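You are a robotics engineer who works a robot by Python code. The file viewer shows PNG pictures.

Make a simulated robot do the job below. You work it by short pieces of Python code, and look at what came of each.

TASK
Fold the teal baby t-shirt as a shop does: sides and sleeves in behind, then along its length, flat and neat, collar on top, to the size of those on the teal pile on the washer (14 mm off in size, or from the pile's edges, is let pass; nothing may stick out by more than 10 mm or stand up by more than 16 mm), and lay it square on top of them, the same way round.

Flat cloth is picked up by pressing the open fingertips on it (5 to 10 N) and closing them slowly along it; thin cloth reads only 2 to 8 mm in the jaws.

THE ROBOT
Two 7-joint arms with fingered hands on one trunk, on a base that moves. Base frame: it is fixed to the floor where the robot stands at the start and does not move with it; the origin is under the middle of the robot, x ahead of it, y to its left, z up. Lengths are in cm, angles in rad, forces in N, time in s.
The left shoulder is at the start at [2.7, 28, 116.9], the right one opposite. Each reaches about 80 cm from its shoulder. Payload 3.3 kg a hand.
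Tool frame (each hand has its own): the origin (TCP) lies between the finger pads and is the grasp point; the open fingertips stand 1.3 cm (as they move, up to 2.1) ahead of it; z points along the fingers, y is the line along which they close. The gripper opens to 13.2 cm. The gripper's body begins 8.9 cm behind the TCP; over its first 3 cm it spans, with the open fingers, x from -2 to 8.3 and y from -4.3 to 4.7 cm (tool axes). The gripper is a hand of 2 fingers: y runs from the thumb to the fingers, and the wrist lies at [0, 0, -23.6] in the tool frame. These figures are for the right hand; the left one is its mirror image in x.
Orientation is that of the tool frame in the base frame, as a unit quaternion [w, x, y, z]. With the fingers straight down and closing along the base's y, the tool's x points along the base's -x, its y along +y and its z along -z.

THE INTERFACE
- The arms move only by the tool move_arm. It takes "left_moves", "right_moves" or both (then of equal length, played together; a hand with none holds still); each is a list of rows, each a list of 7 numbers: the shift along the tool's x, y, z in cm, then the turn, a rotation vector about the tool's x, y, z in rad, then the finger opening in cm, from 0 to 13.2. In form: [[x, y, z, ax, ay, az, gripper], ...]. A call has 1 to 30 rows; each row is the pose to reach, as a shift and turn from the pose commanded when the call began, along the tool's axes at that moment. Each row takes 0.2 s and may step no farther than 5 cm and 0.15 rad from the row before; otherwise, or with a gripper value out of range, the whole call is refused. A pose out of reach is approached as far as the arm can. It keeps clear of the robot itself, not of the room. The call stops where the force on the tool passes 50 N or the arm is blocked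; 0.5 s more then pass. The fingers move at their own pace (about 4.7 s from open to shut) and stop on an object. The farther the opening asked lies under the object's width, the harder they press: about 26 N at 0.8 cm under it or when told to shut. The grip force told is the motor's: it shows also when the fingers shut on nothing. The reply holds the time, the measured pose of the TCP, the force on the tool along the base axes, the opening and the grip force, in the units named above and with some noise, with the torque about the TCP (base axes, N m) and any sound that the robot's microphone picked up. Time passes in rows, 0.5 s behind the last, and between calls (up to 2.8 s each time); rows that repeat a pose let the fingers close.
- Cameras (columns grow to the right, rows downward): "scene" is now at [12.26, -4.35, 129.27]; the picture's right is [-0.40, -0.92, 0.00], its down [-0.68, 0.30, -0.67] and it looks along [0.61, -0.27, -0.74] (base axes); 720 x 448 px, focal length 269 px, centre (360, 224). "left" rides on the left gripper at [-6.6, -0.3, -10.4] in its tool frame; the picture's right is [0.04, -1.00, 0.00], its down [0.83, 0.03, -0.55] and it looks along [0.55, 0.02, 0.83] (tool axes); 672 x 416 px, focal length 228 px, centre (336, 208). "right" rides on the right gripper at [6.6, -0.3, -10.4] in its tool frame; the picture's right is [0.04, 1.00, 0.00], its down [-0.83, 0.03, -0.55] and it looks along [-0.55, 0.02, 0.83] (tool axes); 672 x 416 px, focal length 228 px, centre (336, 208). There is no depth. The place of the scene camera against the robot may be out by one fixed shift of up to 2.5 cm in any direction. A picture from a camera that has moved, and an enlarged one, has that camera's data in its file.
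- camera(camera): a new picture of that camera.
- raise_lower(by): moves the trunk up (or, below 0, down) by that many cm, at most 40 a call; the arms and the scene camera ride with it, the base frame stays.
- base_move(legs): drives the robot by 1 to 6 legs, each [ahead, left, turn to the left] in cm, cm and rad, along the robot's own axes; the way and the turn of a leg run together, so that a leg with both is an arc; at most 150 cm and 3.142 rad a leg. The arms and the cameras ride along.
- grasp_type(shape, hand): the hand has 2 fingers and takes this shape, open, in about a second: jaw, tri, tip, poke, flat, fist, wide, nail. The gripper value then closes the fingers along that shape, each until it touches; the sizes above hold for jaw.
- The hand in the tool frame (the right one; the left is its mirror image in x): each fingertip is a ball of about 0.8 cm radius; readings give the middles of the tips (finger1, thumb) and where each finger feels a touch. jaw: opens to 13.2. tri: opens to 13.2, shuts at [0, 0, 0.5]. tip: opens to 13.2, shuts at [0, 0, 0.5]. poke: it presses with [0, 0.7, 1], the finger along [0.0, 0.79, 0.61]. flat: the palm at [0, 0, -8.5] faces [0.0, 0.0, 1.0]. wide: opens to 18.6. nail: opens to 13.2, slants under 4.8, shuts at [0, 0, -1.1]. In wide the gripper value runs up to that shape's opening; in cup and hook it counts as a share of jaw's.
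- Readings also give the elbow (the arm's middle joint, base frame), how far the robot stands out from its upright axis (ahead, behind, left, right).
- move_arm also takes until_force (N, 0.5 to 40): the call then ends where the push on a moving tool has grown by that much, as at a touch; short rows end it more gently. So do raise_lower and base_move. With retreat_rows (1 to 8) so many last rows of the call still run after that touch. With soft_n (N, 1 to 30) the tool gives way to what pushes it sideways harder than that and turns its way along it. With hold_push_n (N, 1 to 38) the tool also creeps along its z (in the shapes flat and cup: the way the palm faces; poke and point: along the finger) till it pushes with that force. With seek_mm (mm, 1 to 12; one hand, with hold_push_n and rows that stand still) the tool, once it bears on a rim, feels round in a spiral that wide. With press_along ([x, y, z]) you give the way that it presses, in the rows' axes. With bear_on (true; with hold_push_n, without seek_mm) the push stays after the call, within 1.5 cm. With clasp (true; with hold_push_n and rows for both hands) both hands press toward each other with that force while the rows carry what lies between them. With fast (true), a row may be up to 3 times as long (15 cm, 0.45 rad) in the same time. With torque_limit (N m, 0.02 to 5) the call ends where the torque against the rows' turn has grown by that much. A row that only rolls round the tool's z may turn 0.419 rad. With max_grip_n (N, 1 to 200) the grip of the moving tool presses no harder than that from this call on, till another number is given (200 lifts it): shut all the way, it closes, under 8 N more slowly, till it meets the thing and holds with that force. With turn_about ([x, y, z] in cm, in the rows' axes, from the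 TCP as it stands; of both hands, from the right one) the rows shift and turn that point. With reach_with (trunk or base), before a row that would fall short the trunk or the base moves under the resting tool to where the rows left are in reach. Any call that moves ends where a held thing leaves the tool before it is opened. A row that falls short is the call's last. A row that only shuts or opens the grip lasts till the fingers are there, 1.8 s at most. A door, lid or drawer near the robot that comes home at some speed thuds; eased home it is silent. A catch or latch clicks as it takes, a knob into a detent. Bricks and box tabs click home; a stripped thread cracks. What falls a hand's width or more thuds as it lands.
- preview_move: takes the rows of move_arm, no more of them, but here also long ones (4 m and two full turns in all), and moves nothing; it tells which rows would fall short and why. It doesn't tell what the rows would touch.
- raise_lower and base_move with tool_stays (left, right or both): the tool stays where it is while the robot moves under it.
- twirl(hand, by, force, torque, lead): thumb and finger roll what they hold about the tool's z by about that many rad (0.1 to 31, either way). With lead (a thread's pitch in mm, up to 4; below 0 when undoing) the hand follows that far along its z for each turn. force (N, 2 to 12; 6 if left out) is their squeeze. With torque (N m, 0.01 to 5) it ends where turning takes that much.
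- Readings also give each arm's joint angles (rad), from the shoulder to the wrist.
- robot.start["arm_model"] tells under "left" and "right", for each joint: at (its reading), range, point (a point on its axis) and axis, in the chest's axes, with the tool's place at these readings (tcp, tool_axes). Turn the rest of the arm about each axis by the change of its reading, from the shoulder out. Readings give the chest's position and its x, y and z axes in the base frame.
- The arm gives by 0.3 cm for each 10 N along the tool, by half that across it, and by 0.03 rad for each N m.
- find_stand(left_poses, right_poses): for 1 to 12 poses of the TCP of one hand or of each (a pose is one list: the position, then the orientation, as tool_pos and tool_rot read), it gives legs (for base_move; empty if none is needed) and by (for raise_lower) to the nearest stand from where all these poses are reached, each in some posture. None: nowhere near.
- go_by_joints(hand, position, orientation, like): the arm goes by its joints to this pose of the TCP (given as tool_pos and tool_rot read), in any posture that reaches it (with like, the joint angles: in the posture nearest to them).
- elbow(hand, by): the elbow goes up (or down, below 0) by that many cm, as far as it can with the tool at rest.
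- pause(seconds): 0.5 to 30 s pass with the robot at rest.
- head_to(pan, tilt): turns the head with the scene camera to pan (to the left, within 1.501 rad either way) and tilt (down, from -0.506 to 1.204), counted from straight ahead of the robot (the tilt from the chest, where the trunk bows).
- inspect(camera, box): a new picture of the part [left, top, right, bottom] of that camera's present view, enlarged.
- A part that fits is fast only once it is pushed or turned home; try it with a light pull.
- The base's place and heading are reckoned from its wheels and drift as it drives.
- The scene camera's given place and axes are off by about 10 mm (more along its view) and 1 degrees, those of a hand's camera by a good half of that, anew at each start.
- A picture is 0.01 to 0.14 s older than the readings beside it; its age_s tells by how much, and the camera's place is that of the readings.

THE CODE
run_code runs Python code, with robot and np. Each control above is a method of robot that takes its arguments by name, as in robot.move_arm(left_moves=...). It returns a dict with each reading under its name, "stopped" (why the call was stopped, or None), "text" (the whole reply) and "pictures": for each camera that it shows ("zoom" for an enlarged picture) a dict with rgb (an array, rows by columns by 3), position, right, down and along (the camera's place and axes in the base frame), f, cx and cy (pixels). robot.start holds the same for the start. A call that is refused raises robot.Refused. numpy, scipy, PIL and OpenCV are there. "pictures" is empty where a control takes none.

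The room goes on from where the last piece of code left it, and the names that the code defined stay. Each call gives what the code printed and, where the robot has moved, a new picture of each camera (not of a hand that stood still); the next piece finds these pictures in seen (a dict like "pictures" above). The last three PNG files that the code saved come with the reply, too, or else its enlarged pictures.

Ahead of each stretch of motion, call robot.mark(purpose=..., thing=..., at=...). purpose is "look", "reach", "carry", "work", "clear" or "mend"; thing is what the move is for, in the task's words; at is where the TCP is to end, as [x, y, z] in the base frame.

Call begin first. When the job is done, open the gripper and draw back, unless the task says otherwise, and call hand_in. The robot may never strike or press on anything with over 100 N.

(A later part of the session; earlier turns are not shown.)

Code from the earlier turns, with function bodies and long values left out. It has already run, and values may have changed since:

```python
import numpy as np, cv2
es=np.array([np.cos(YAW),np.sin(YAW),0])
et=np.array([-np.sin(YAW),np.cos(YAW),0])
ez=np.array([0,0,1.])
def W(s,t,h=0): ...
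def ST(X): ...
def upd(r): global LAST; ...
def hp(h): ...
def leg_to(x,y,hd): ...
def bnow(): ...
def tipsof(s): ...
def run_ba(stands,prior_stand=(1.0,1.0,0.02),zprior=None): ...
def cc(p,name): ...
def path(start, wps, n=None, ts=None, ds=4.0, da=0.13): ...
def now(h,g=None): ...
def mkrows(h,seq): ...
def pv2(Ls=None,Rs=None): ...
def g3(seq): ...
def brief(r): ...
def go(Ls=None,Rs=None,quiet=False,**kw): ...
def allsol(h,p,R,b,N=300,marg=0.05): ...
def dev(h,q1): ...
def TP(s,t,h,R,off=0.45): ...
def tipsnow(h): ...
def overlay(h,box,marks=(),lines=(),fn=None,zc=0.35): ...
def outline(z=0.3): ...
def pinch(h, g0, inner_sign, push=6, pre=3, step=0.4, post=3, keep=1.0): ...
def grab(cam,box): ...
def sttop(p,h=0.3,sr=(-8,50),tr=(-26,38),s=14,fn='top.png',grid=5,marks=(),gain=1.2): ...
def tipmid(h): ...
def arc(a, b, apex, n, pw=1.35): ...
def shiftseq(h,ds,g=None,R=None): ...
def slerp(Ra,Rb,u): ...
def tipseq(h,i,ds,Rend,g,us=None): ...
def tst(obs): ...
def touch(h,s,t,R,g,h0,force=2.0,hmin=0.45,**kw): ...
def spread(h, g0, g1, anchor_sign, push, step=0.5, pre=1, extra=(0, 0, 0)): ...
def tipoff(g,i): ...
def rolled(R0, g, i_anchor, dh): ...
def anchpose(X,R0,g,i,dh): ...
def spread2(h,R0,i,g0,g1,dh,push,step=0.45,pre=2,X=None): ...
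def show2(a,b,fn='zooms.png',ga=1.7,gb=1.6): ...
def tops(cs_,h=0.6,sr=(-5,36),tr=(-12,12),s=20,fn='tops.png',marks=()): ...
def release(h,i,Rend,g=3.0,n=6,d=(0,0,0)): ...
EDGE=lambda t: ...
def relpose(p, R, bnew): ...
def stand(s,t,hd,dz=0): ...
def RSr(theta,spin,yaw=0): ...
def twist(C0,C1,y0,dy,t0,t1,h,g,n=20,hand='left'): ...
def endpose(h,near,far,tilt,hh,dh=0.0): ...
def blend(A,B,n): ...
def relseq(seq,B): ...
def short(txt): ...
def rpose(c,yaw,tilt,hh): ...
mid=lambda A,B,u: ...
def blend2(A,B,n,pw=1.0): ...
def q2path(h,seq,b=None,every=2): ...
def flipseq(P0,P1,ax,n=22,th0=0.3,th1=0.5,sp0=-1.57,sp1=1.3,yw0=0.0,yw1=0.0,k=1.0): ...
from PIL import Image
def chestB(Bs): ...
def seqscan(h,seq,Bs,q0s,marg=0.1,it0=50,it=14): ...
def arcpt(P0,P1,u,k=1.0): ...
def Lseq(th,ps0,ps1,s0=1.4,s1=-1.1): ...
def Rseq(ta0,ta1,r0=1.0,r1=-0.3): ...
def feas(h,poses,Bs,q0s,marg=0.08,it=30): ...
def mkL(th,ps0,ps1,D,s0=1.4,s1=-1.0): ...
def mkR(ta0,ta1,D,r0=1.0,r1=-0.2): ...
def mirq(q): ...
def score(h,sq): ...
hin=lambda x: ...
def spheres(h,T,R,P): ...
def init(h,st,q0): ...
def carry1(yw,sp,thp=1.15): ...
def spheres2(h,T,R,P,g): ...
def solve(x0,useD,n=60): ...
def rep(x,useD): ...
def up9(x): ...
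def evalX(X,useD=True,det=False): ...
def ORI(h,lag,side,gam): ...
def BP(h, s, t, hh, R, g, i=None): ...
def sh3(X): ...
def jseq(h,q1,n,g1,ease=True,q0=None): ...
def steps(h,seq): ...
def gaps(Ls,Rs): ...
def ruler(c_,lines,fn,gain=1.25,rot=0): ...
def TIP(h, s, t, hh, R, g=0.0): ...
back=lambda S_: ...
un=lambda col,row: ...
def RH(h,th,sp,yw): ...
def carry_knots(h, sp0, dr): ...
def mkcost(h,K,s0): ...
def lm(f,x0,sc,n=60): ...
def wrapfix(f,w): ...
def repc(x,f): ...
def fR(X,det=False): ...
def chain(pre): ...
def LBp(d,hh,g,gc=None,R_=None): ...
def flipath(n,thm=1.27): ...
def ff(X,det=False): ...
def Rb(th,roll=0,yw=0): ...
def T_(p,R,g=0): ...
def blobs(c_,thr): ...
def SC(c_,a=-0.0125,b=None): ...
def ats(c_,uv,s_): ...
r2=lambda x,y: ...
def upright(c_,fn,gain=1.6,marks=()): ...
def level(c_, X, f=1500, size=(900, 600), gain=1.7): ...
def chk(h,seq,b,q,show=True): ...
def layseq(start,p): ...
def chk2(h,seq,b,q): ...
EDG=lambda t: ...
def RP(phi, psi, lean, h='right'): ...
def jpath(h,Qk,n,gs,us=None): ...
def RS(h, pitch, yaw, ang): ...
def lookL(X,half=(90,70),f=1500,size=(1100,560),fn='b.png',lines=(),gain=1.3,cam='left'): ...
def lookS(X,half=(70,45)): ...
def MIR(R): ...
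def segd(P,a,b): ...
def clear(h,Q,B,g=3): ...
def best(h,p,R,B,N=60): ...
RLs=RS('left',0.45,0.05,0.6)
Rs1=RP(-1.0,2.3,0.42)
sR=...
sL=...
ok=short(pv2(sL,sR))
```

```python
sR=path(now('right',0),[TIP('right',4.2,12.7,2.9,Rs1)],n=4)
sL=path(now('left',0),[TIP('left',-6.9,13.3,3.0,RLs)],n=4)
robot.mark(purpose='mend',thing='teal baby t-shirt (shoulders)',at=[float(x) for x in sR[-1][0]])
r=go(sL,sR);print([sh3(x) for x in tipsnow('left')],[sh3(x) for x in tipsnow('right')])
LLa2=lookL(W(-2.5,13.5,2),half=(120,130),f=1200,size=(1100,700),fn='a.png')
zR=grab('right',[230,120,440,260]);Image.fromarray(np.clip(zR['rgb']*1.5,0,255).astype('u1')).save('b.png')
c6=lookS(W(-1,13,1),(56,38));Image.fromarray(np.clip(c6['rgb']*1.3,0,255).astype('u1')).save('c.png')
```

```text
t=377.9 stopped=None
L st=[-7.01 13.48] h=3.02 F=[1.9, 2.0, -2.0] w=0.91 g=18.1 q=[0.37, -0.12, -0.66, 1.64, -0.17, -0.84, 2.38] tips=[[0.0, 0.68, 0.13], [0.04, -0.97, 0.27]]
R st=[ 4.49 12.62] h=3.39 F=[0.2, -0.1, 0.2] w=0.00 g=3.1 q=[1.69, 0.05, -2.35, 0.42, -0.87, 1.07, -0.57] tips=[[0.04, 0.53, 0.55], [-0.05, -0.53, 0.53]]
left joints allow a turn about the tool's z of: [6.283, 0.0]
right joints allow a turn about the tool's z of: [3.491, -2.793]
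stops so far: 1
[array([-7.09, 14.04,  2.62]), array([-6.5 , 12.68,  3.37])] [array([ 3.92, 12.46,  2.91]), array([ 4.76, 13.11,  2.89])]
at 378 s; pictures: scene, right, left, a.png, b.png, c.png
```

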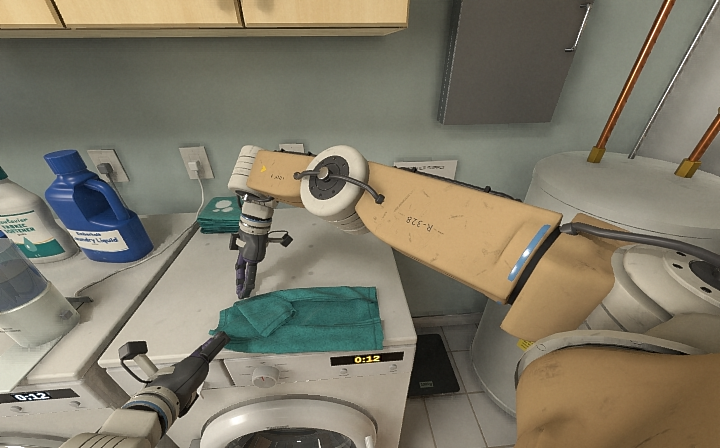

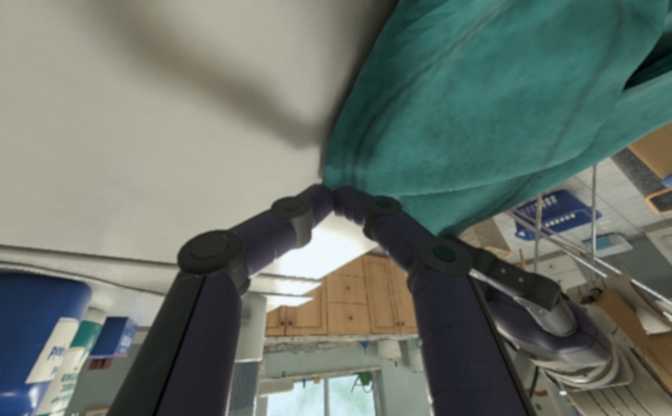

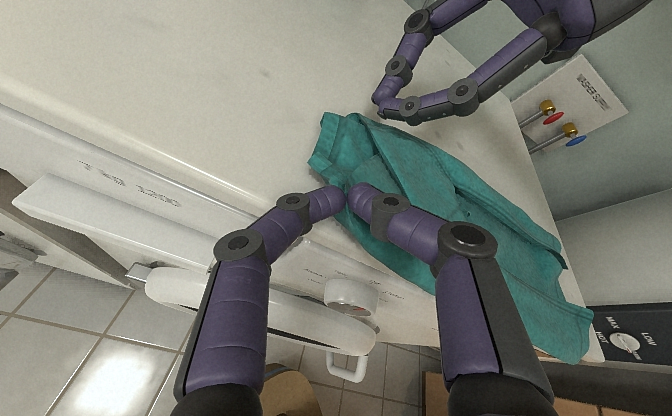

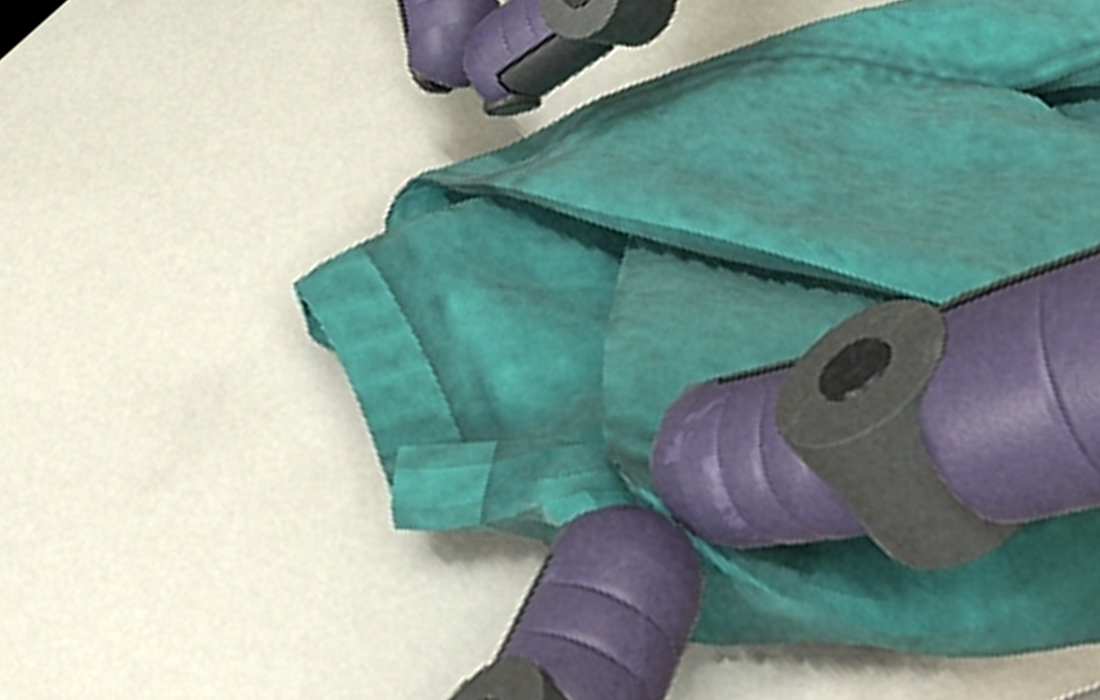

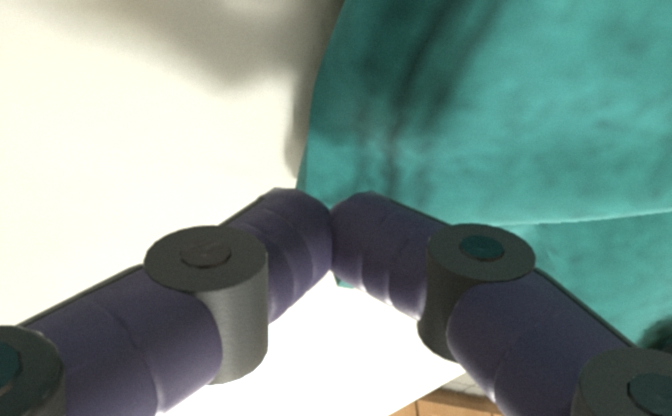

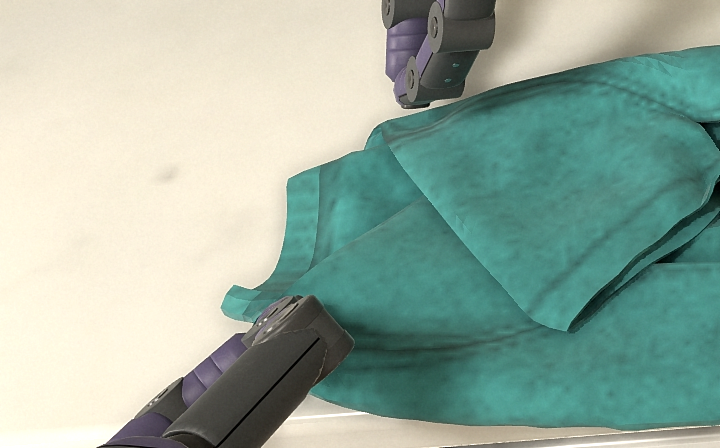

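```python
print('arch outer',tst([(LLa2,388,222),(c6,365,148)]),'arch top',tst([(LLa2,420,180),(c6,380,124)]),'ridge',tst([(LLa2,470,200),(c6,388,143)]))
sttop(c6,h=1.2,sr=(-10,10),tr=(5,19),s=45,fn='c.png',grid=1)
zR=grab('right',[250,40,480,220]);sttop(zR,h=1.2,sr=(-2,10),tr=(5,19),s=45,fn='b.png',grid=1,gain=1.4)
```

```text
arch outer (array([ 2.91, 14.74,  0.66]), array([0.18, 0.18])) arch top (array([ 3.35, 14.13,  1.27]), array([0.04, 0.04])) ridge (array([ 2.43, 13.46,  1.31]), array([0.04, 0.04]))
at 378 s; pictures: c.png, b.png
```

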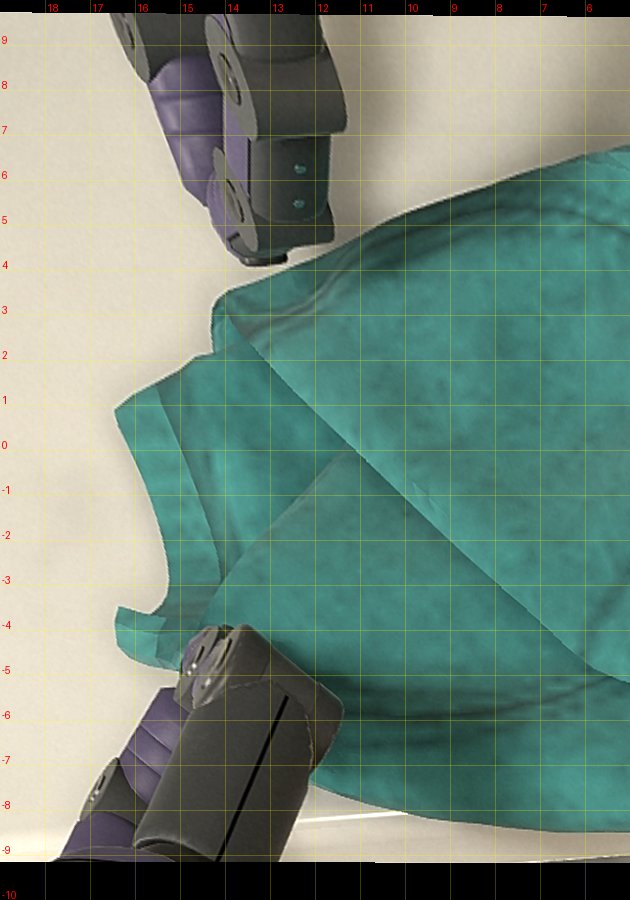

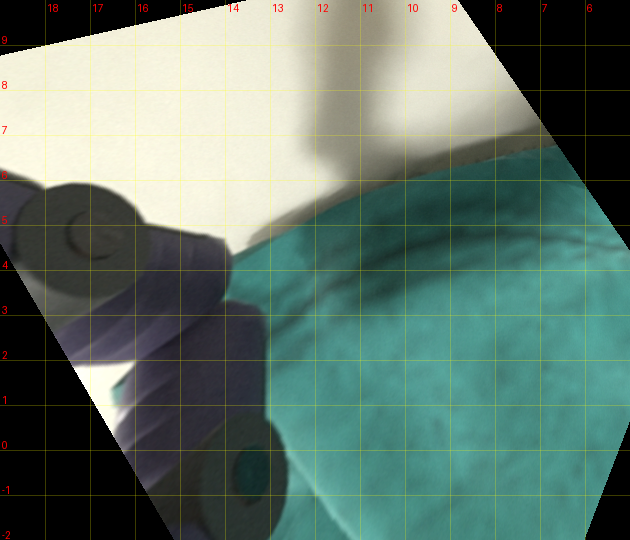

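```python
Rs1=RP(-1.12,2.25,0.47)
sR=path(now('right',0.0),[BP('right',2.9,12.0,3.0,Rs1,2.0,0),BP('right',2.35,11.9,2.6,Rs1,2.4,0),BP('right',2.35,11.9,1.42,Rs1,2.4,0)],n=8,ts=[3,5,8])
sR=[(a[0],a[1],max(1.3,a[2])) for a in sR]
ca=np.array([0.9,0.43])
sR2=[BP('right',2.35+d*ca[0],11.9+d*ca[1],h_,Rs1,g_,0) for g_,h_,d in ((2.05,1.33,0.1),(1.7,1.27,0.2),(1.3,1.22,0.35))]+[BP('right',2.35+d*ca[0],11.9+d*ca[1],h_,Rs1,g_,0)[:2]+(0,) for g_,h_,d in ((0.85,1.18,0.5),(0.5,1.16,0.65),(0.25,1.16,0.8),(0.15,1.16,0.85),(0.15,1.16,0.85),(0.15,1.16,0.85))]
ok=short(pv2(None,sR+sR2));print(ok,steps('right',sR))
if ok=='every row is in reach':
    robot.mark(purpose='mend',thing='teal baby t-shirt (far shoulder)',at=[float(x) for x in sR2[-1][0]])
    r=go(None,sR,until_force=6);print([sh3(x) for x in tipsnow('right')])
    LLa2=lookL(W(3,13,1),half=(70,70),f=2400,size=(1000,600),fn='a.png')
    zR=grab('right',[230,120,440,260]);Image.fromarray(np.clip(zR['rgb']*1.5,0,255).astype('u1')).save('b.png')
```

```text
every row is in reach (np.float64(0.47), np.float64(0.043))
t=380.1 stopped=None
L st=[-7.01 13.48] h=3.02 F=[1.9, 2.0, -2.1] w=0.91 g=17.8 q=[0.37, -0.12, -0.66, 1.64, -0.17, -0.84, 2.38] tips=[[0.0, 0.68, 0.13], [0.04, -0.97, 0.27]]
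R st=[ 4.21 12.62] h=1.64 F=[0.0, -0.2, 0.1] w=2.47 g=0.1 q=[1.63, 0.1, -2.17, 0.42, -0.96, 0.94, -0.6] tips=[[0.04, 1.99, 0.49], [0.0, -2.09, 0.39]]
right joints allow a turn about the tool's z of: [3.665, -2.967]
stops so far: 1
[array([ 2.32, 11.86,  1.39]), array([ 5.94, 13.71,  1.08])]
at 381 s; pictures: scene, right, a.png, b.png
```

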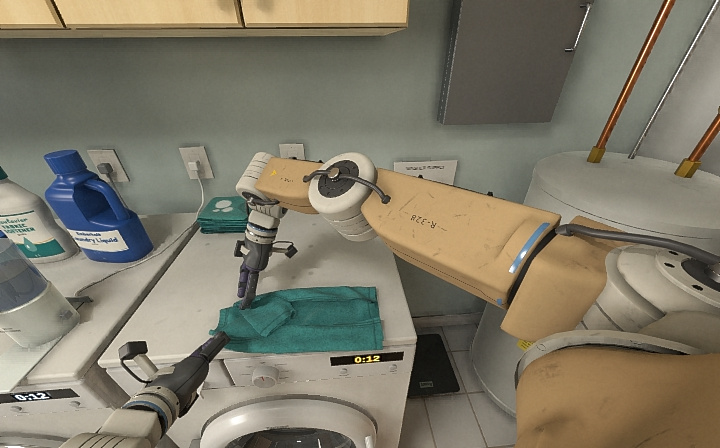

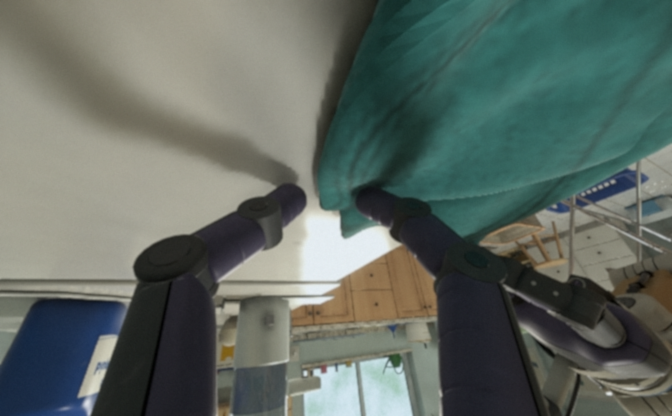

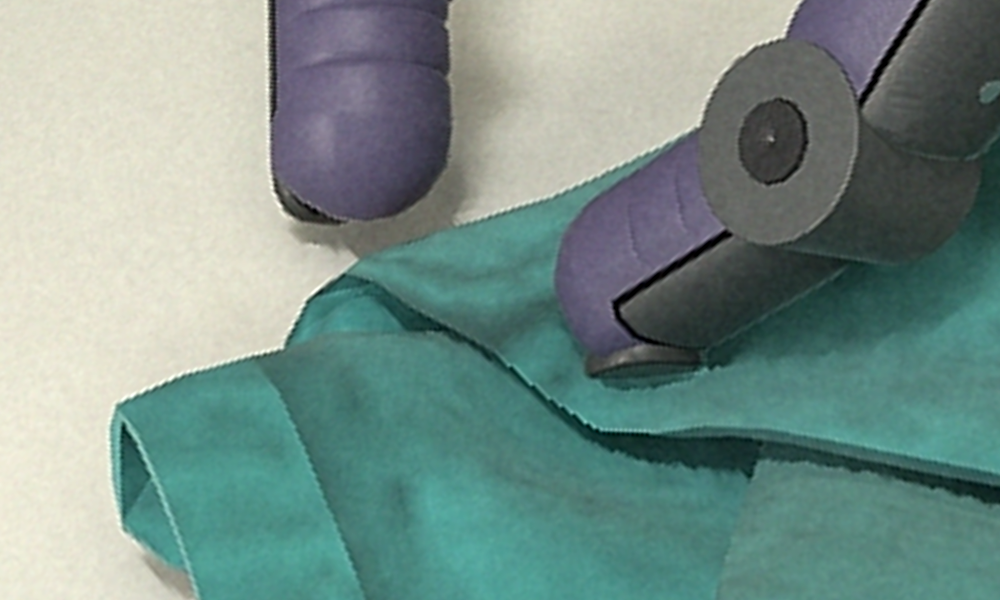

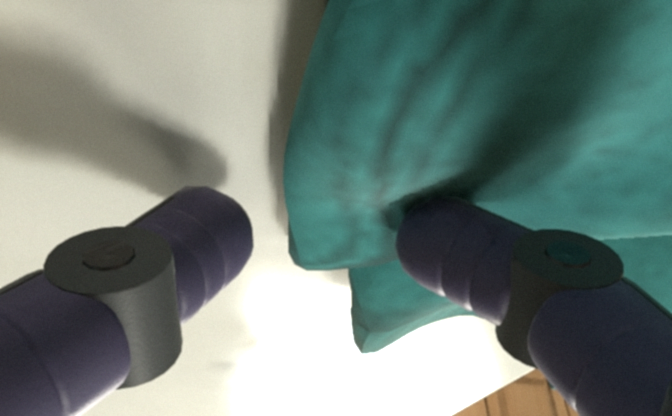

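```python
robot.mark(purpose='mend',thing='teal baby t-shirt (far shoulder)',at=[float(x) for x in sR2[-1][0]])
r=go(None,sR2,max_grip_n=18);print([sh3(x) for x in tipsnow('right')])
LLa2=lookL(W(3,13,1),half=(70,70),f=2400,size=(1000,600),fn='a.png')
zR=grab('right',[230,120,440,260]);Image.fromarray(np.clip(zR['rgb']*1.5,0,255).astype('u1')).save('b.png')
```

```text
t=382.9 stopped=None
L st=[-7.02 13.48] h=3.02 F=[1.8, 2.1, -2.0] w=0.91 g=17.6 q=[0.37, -0.12, -0.66, 1.64, -0.17, -0.83, 2.38] tips=[[0.0, 0.68, 0.13], [0.04, -0.97, 0.27]]
R st=[ 3.91 12.48] h=1.49 F=[0.3, 0.0, 1.1] w=1.08 g=17.9 q=[1.62, 0.1, -2.11, 0.42, -1.01, 0.9, -0.64] tips=[[-0.05, 0.51, 0.18], [0.03, -1.14, 0.38]]
left_mean force: [1.82, 2.1, -2.01]
right_mean force: [0.33, -0.01, 1.09]
right joints allow a turn about the tool's z of: [3.665, -2.967]
stops so far: 1
[array([ 3.39, 12.35,  1.4 ]), array([ 4.82, 13.11,  1.02])]
at 383 s; pictures: scene, right, a.png, b.png
```

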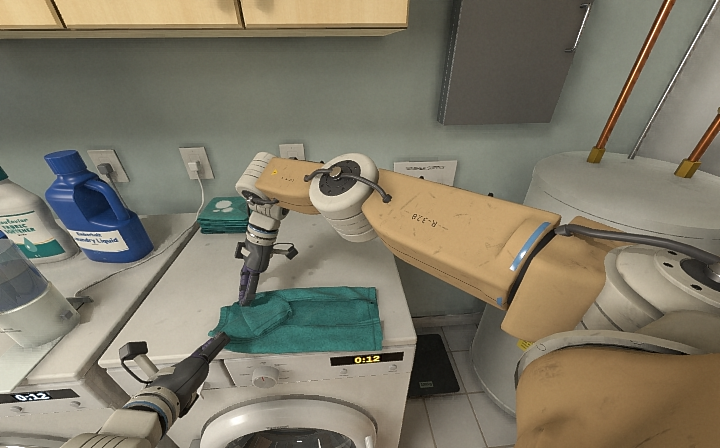

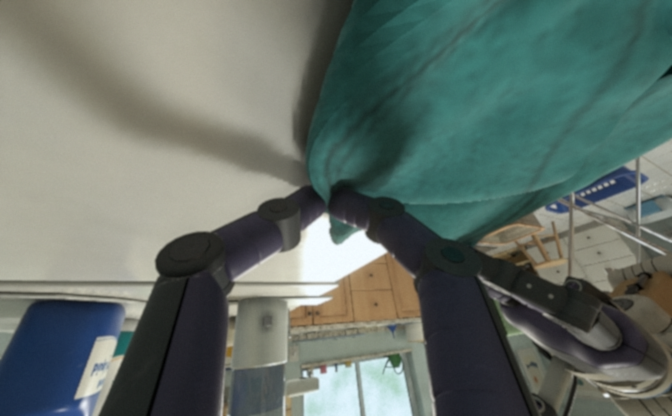

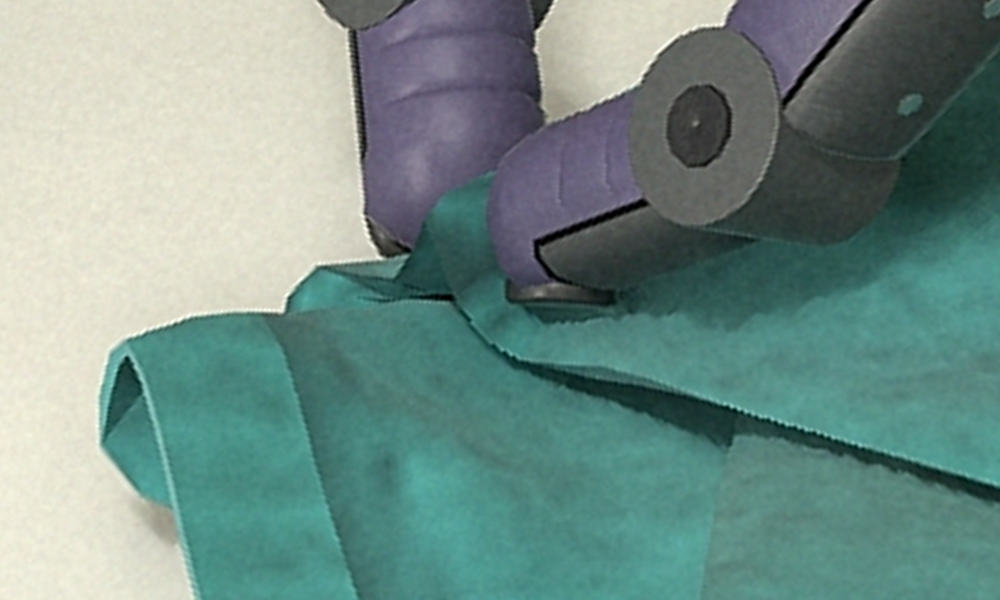

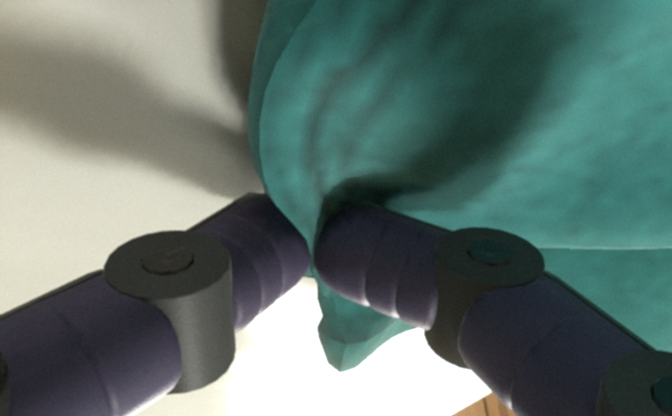

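```python
Rs2=RP(-0.85,1.7,0.47);RLs2=RS('left',0.4,0.03,0.5)
sR=path(now('right',0),[TIP('right',4.6,12.4,3.0,slerp(Rs1,Rs2,0.35)),TIP('right',6.3,11.6,5.0,Rs2)],n=8)
sL=path(now('left',0),[TIP('left',-7.1,13.0,3.8,slerp(RLs,RLs2,0.35)),TIP('left',-7.8,12.2,5.0,RLs2)],n=8)
ok=short(pv2(sL,sR));print(ok,steps('right',sR))
if ok=='every row is in reach':
    robot.mark(purpose='work',thing='teal baby t-shirt (collar half)',at=[float(x) for x in sR[-1][0]])
    r=go(sL,sR,until_force=4);print(tipmid('left'),tipmid('right'))
    LLa2=lookL(W(-1.5,12.5,4),half=(140,140),f=1000,size=(1100,700),fn='a.png')
    c6=lookS(W(-1,9,2),(70,46));Image.fromarray(np.clip(c6['rgb']*1.3,0,255).astype('u1')).save('c.png')
```

```text
every row is in reach (np.float64(0.71), np.float64(0.051))
t=386.0 stopped=None
L st=[-8.01 12.43] h=5.05 F=[2.0, 2.2, -2.2] w=0.91 g=18.3 q=[0.36, -0.08, -0.69, 1.74, -0.19, -0.84, 2.32] tips=[[0.0, 0.68, 0.13], [0.04, -0.97, 0.27]]
R st=[ 6.09 11.33] h=5.12 F=[-0.1, -0.2, 0.2] w=1.06 g=17.5 q=[1.63, 0.49, -1.6, 1.11, -1.11, 0.15, -0.83] tips=[[-0.05, 0.51, 0.18], [0.03, -1.14, 0.38]]
left joints allow a turn about the tool's z of: [6.283, -0.175]
right joints allow a turn about the tool's z of: [4.189, -2.618]
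stops so far: 1
[-7.80503944 12.30010525  5.01863253] [ 6.31203967 11.6497678   4.95597664]
at 387 s; pictures: scene, right, left, a.png, c.png
```

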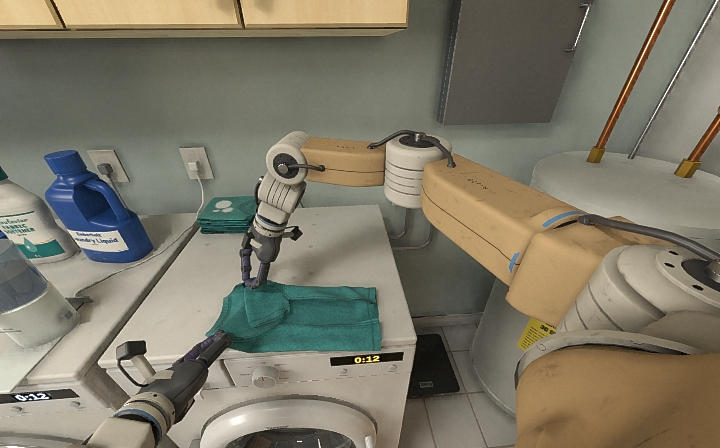

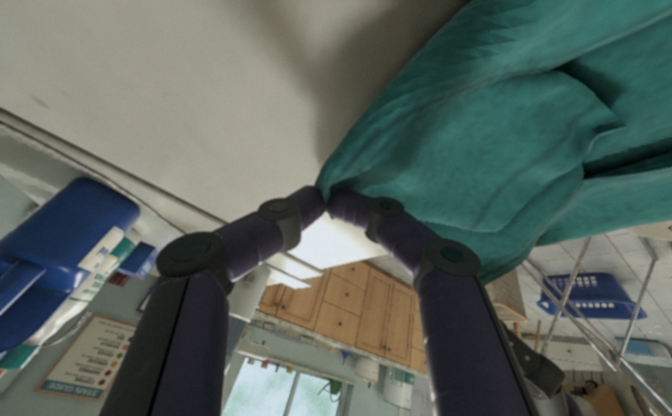

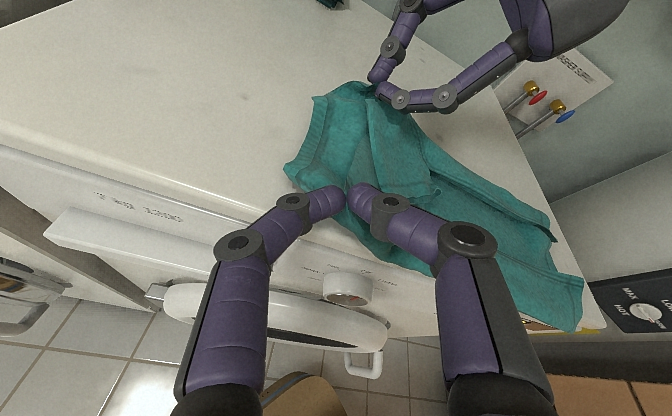

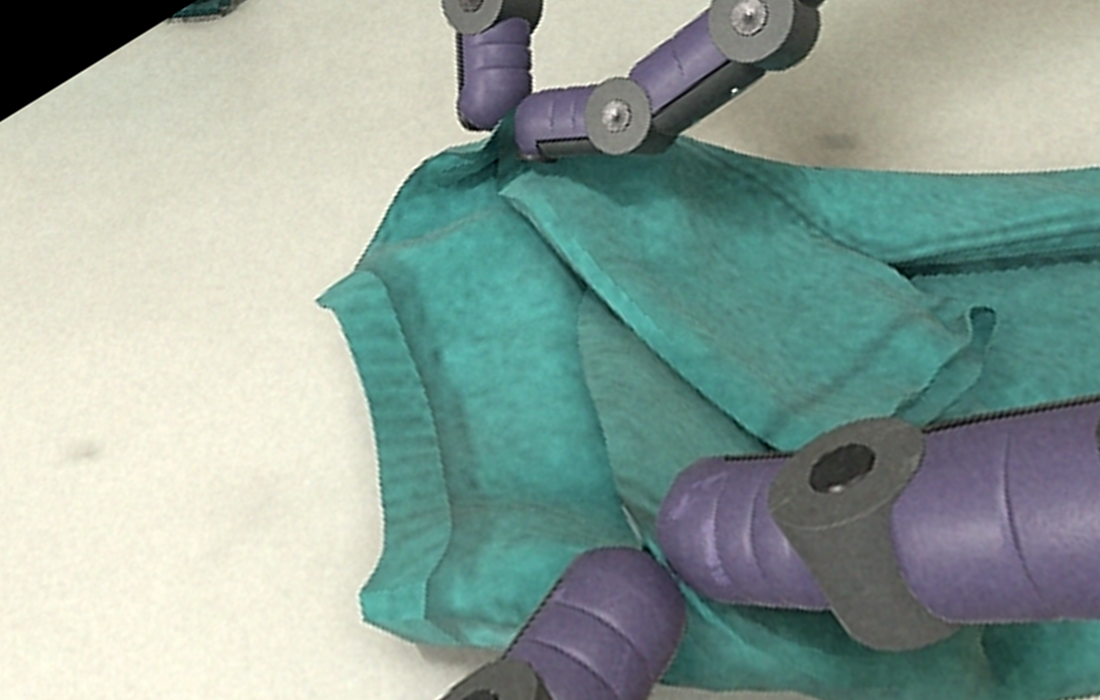

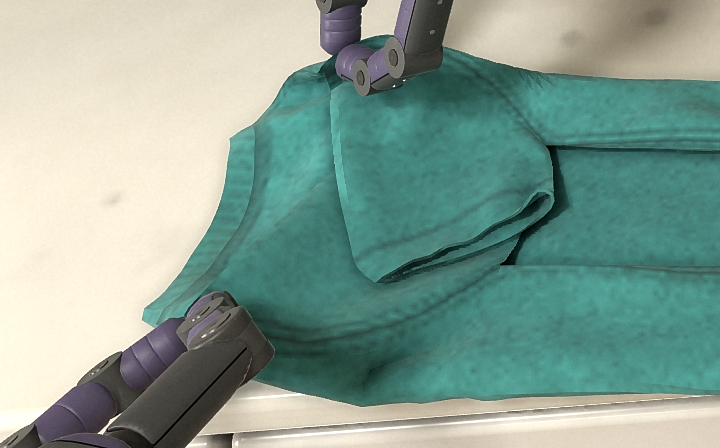

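```python
print('far neck',tst([(LLa2,318,300),(c6,231,139)]),'near neck',tst([(LLa2,362,612),(c6,143,319)]),'far shoulder',tst([(LLa2,425,160),(c6,293,73)]))
c7=lookS(W(0,-2,1),(112,66));sttop(c7,h=1.0,sr=(-12,12),tr=(-22,20),s=26,fn='c.png',grid=2)
Ra_=RP(0.15,1.35,0.62);RLa=RS('left',0.3,0.0,-0.45)
sR=path(now('right',0),[TIP('right',6.6,8.8,10.3,slerp(Rs2,Ra_,0.5)),TIP('right',6.6,4.3,14.0,Ra_)],n=11)
sL=path(now('left',0),[TIP('left',-8.0,9.2,10.3,slerp(RLs2,RLa,0.5)),TIP('left',-7.9,4.6,14.0,RLa)],n=11)
print(short(pv2(sL,sR)),steps('right',sR),steps('left',sL),gaps(sL,sR)[0].min(),q2path('right',sR)[-1].round(2),q2path('left',sL)[-1].round(2))
Fe=stand(-47.9,-29.5,0.871,bnow()[3])
Rf=RP(0.75,1.75,0.85);RLf=RS('left',0.33,0.05,-1.45)
tR=path(T_((7,-9.7,14),Ra_),[T_((7,-13.5,10.8),slerp(Ra_,Rf,0.5)),T_((6.9,-16.5,6.3),Rf),T_((6.7,-17.8,2.8),Rf)],n=10)
tL=path(T_((-7.5,-9.5,14),RLa),[T_((-7.5,-13.5,10.8),slerp(RLa,RLf,0.5)),T_((-7.4,-16.5,6.3),RLf),T_((-7.3,-17.8,2.8),RLf)],n=10)
q=chk('right',tR[1::2],Fe,q2path('right',sR)[-1]);q=chk('left',tL[1::2],Fe,q2path('left',sL)[-1])
```

```text
far neck (array([ 3.62, 16.59,  2.28]), array([0.09, 0.09])) near neck (array([-5.28, 16.18,  2.18]), array([0.13, 0.13])) far shoulder (array([ 5.37, 13.87,  4.57]), array([0.08, 0.08]))
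every row is in reach (np.float64(1.16), np.float64(0.098)) (np.float64(1.19), np.float64(0.087)) 10.4 [ 1.87  0.88 -1.68  1.78 -1.05 -0.03 -1.57] [ 0.7   0.02 -1.18  1.91  0.12 -1.03  1.69]
[[  6.98 -11.91  12.96   0.01   1.82   1.    -1.68   1.84  -0.94  -0.    -1.77   2.81 -50.97  35.75]
 [  7.   -13.67  11.28   0.01   1.75   1.11  -1.7    1.86  -0.82   0.06  -2.     2.41 -53.96  34.13]
 [  7.01 -15.17   9.43   0.01   1.68   1.19  -1.73   1.84  -0.7    0.15  -2.22   1.9  -56.01  32.83]
 [  6.98 -16.58   7.09   0.01   1.6    1.23  -1.76   1.77  -0.59   0.27  -2.44   1.52 -57.13  31.68]
 [  6.76 -18.13   3.1    0.     1.5    1.25  -1.81   1.74  -0.47   0.29  -2.54   1.24 -57.71  30.34]]
[[ -7.94 -11.43  12.85   0.01   0.8    0.01  -1.38   1.88   0.3   -1.06   1.52 -49.35   5.34  11.55]
 [ -7.93 -13.15  11.32   0.01   0.9   -0.01  -1.57   1.84   0.43  -1.08   1.38 -47.66   5.83  13.35]
 [ -7.91 -14.54   9.74   0.     0.99  -0.06  -1.72   1.79   0.52  -1.1    1.26 -45.95   5.82  15.13]
 [ -7.86 -15.79   7.79   0.01   1.06  -0.12  -1.87   1.72   0.58  -1.12   1.16 -44.31   5.2   16.72]
 [ -7.73 -17.82   2.95   0.03   1.04  -0.21  -2.05   1.55   0.68  -1.07   1.15 -43.37   2.53  16.08]]
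at 390 s; pictures: scene, c.png
```

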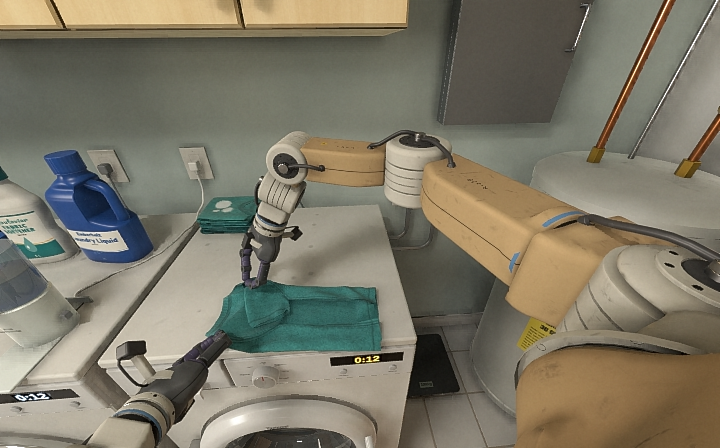

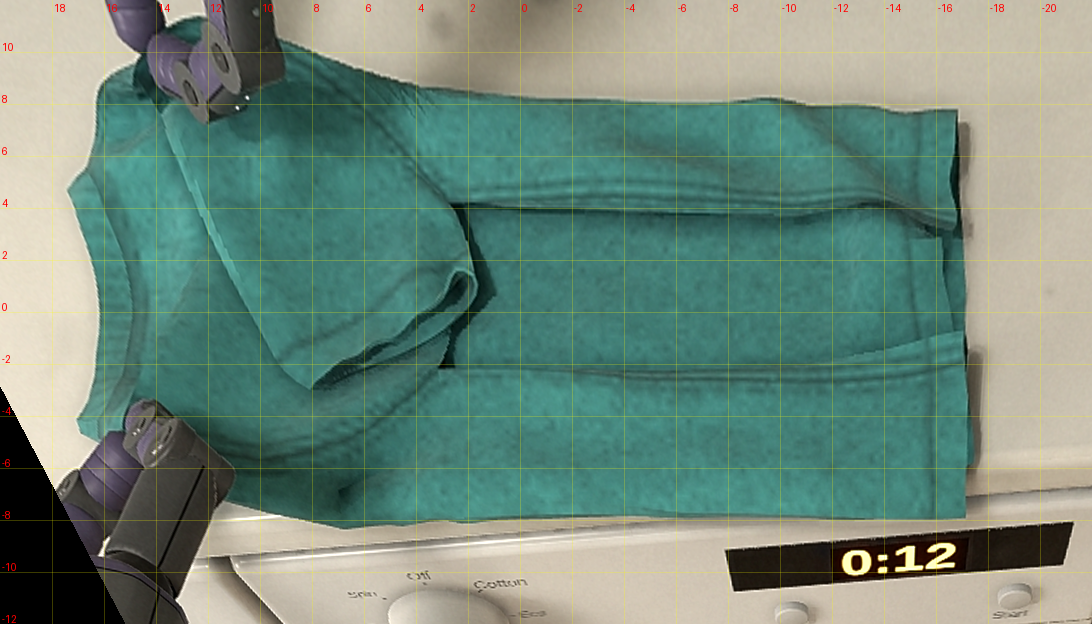

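```python
robot.mark(purpose='work',thing='teal baby t-shirt (collar half)',at=[float(x) for x in sR[-1][0]])
r=go(sL,sR);print(tipmid('left'),tipmid('right'))
LLa2=lookL(W(-1,3,7),half=(230,200),f=520,size=(1100,700),fn='a.png')
c6=lookS(W(-1,0,5),(100,66));Image.fromarray(np.clip(c6['rgb']*1.3,0,255).astype('u1')).save('c.png')
```

```text
t=392.9 stopped=None
L st=[-8.14  4.68] h=14.10 F=[2.0, 2.5, -2.0] w=0.87 g=18.2 q=[0.71, 0.02, -1.18, 1.92, 0.1, -1.04, 1.72] tips=[[-0.03, 0.61, 0.18], [0.04, -0.97, 0.27]]
R st=[6.56 3.79] h=14.15 F=[-0.2, 0.0, 0.0] w=1.01 g=17.8 q=[1.87, 0.88, -1.65, 1.8, -1.08, -0.04, -1.56] tips=[[-0.05, 0.51, 0.18], [0.03, -1.14, 0.38]]
left joints allow a turn about the tool's z of: [3.665, -0.524]
right joints allow a turn about the tool's z of: [4.712, -1.571]
stops so far: 1
[-7.95160098  4.52231476 13.95505044] [ 6.52354264  4.20822568 14.09029372]
at 393 s; pictures: scene, right, left, a.png, c.png
```

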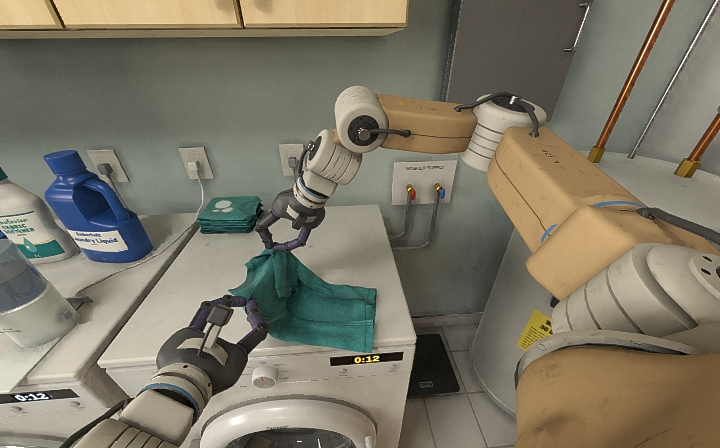

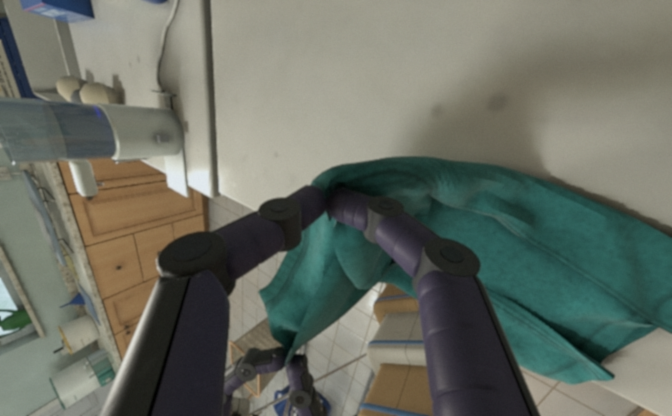

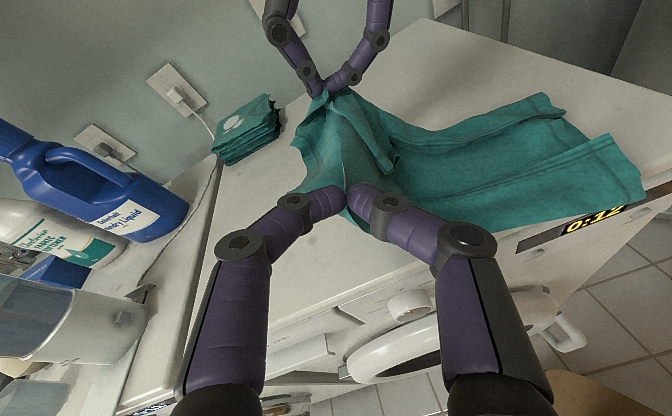

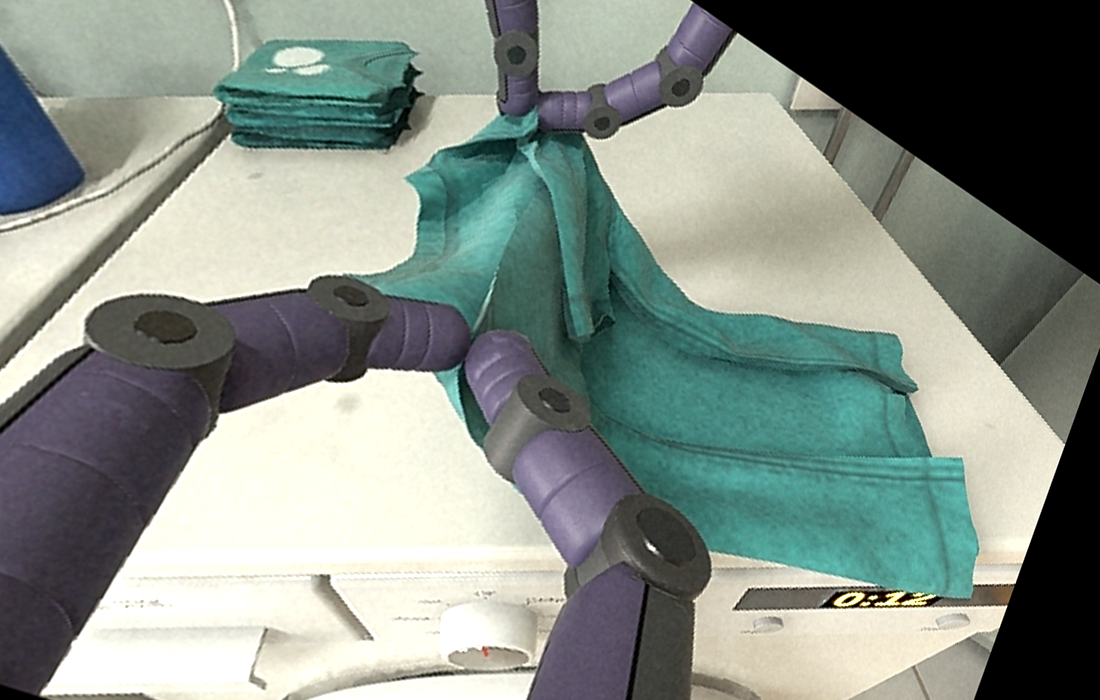

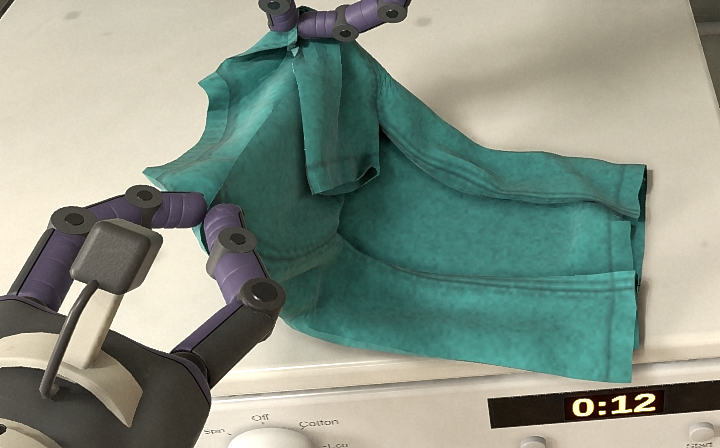

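```python
sttop(c6,h=0.8,sr=(-13,11),tr=(-22,10),s=30,fn='c.png',grid=2)
print('near hem corner',tst([(LLa2,972,596),(c6,631,382)]),'near flap corner',tst([(LLa2,962,460),(c6,635,271)]),'far hem corner',tst([(LLa2,898,335),(c6,646,165)]),'far flap corner',tst([(LLa2,917,388),(c6,640,218)]))
print('neck',tst([(LLa2,406,177),(c6,198,83)]))
```

```text
near hem corner (array([ -7.39, -15.54,  -0.46]), array([0.03, 0.03])) near flap corner (array([ -2.38, -15.91,   2.45]), array([0.07, 0.07])) far hem corner (array([  6.61, -16.98,   1.69]), array([0.06, 0.06])) far flap corner (array([  2.47, -16.4 ,   1.54]), array([0.09, 0.09]))
neck (array([ 2.62,  8.94, 12.82]), array([0.03, 0.03]))
at 393 s; pictures: c.png
```

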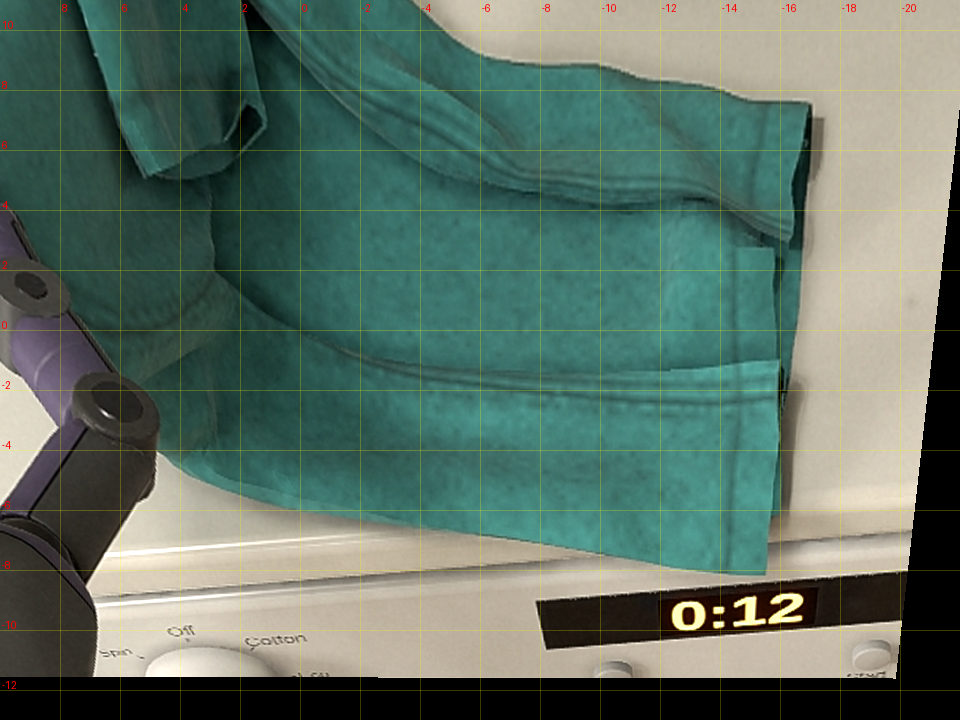

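```python
b_=bnow();sb=ST(np.array([b_[0],b_[1],0]));Fe=stand(sb[0]+0.5,sb[1]-13.5,b_[2],b_[3]);leg=leg_to(*Fe[:3]);print(leg)
robot.mark(purpose='work',thing='teal baby t-shirt (collar half)',at=[float(x) for x in hp('right')[0]+0.5*es-13.5*et])
r=upd(robot.base_move(legs=[leg]));brief(r);print(bnow(),ST(np.array([*bnow()[:2],0])),tipmid('left'),tipmid('right'))
LLa2=lookL(W(-1,-8,6),half=(230,200),f=560,size=(1100,700),fn='a.png')
c6=lookS(W(-1,-8,5),(100,66));Image.fromarray(np.clip(c6['rgb']*1.3,0,255).astype('u1')).save('c.png')
```

```text
[-9.198344368690098, -9.893960828454244, 0.0]
t=394.9 stopped=None
L st=[-7.74 -8.9 ] h=14.12 F=[2.1, 2.3, -2.5] w=0.87 g=17.9 q=[0.71, 0.02, -1.18, 1.92, 0.1, -1.04, 1.72] tips=[[-0.03, 0.61, 0.18], [0.04, -0.97, 0.27]]
R st=[ 7.01 -9.73] h=14.13 F=[0.1, 0.0, 0.2] w=0.99 g=18.1 q=[1.87, 0.88, -1.65, 1.79, -1.08, -0.04, -1.56] tips=[[-0.05, 0.51, 0.18], [-0.02, -1.02, 0.33]]
stops so far: 1
(-0.12, -50.26, 0.878, 0.18999999999999773) [-48.10239133 -29.19662777] [-7.55303053 -9.06040522 13.97527868] [ 6.96141039 -9.3743188  14.05371801]
at 396 s; pictures: scene, right, left, a.png, c.png
```

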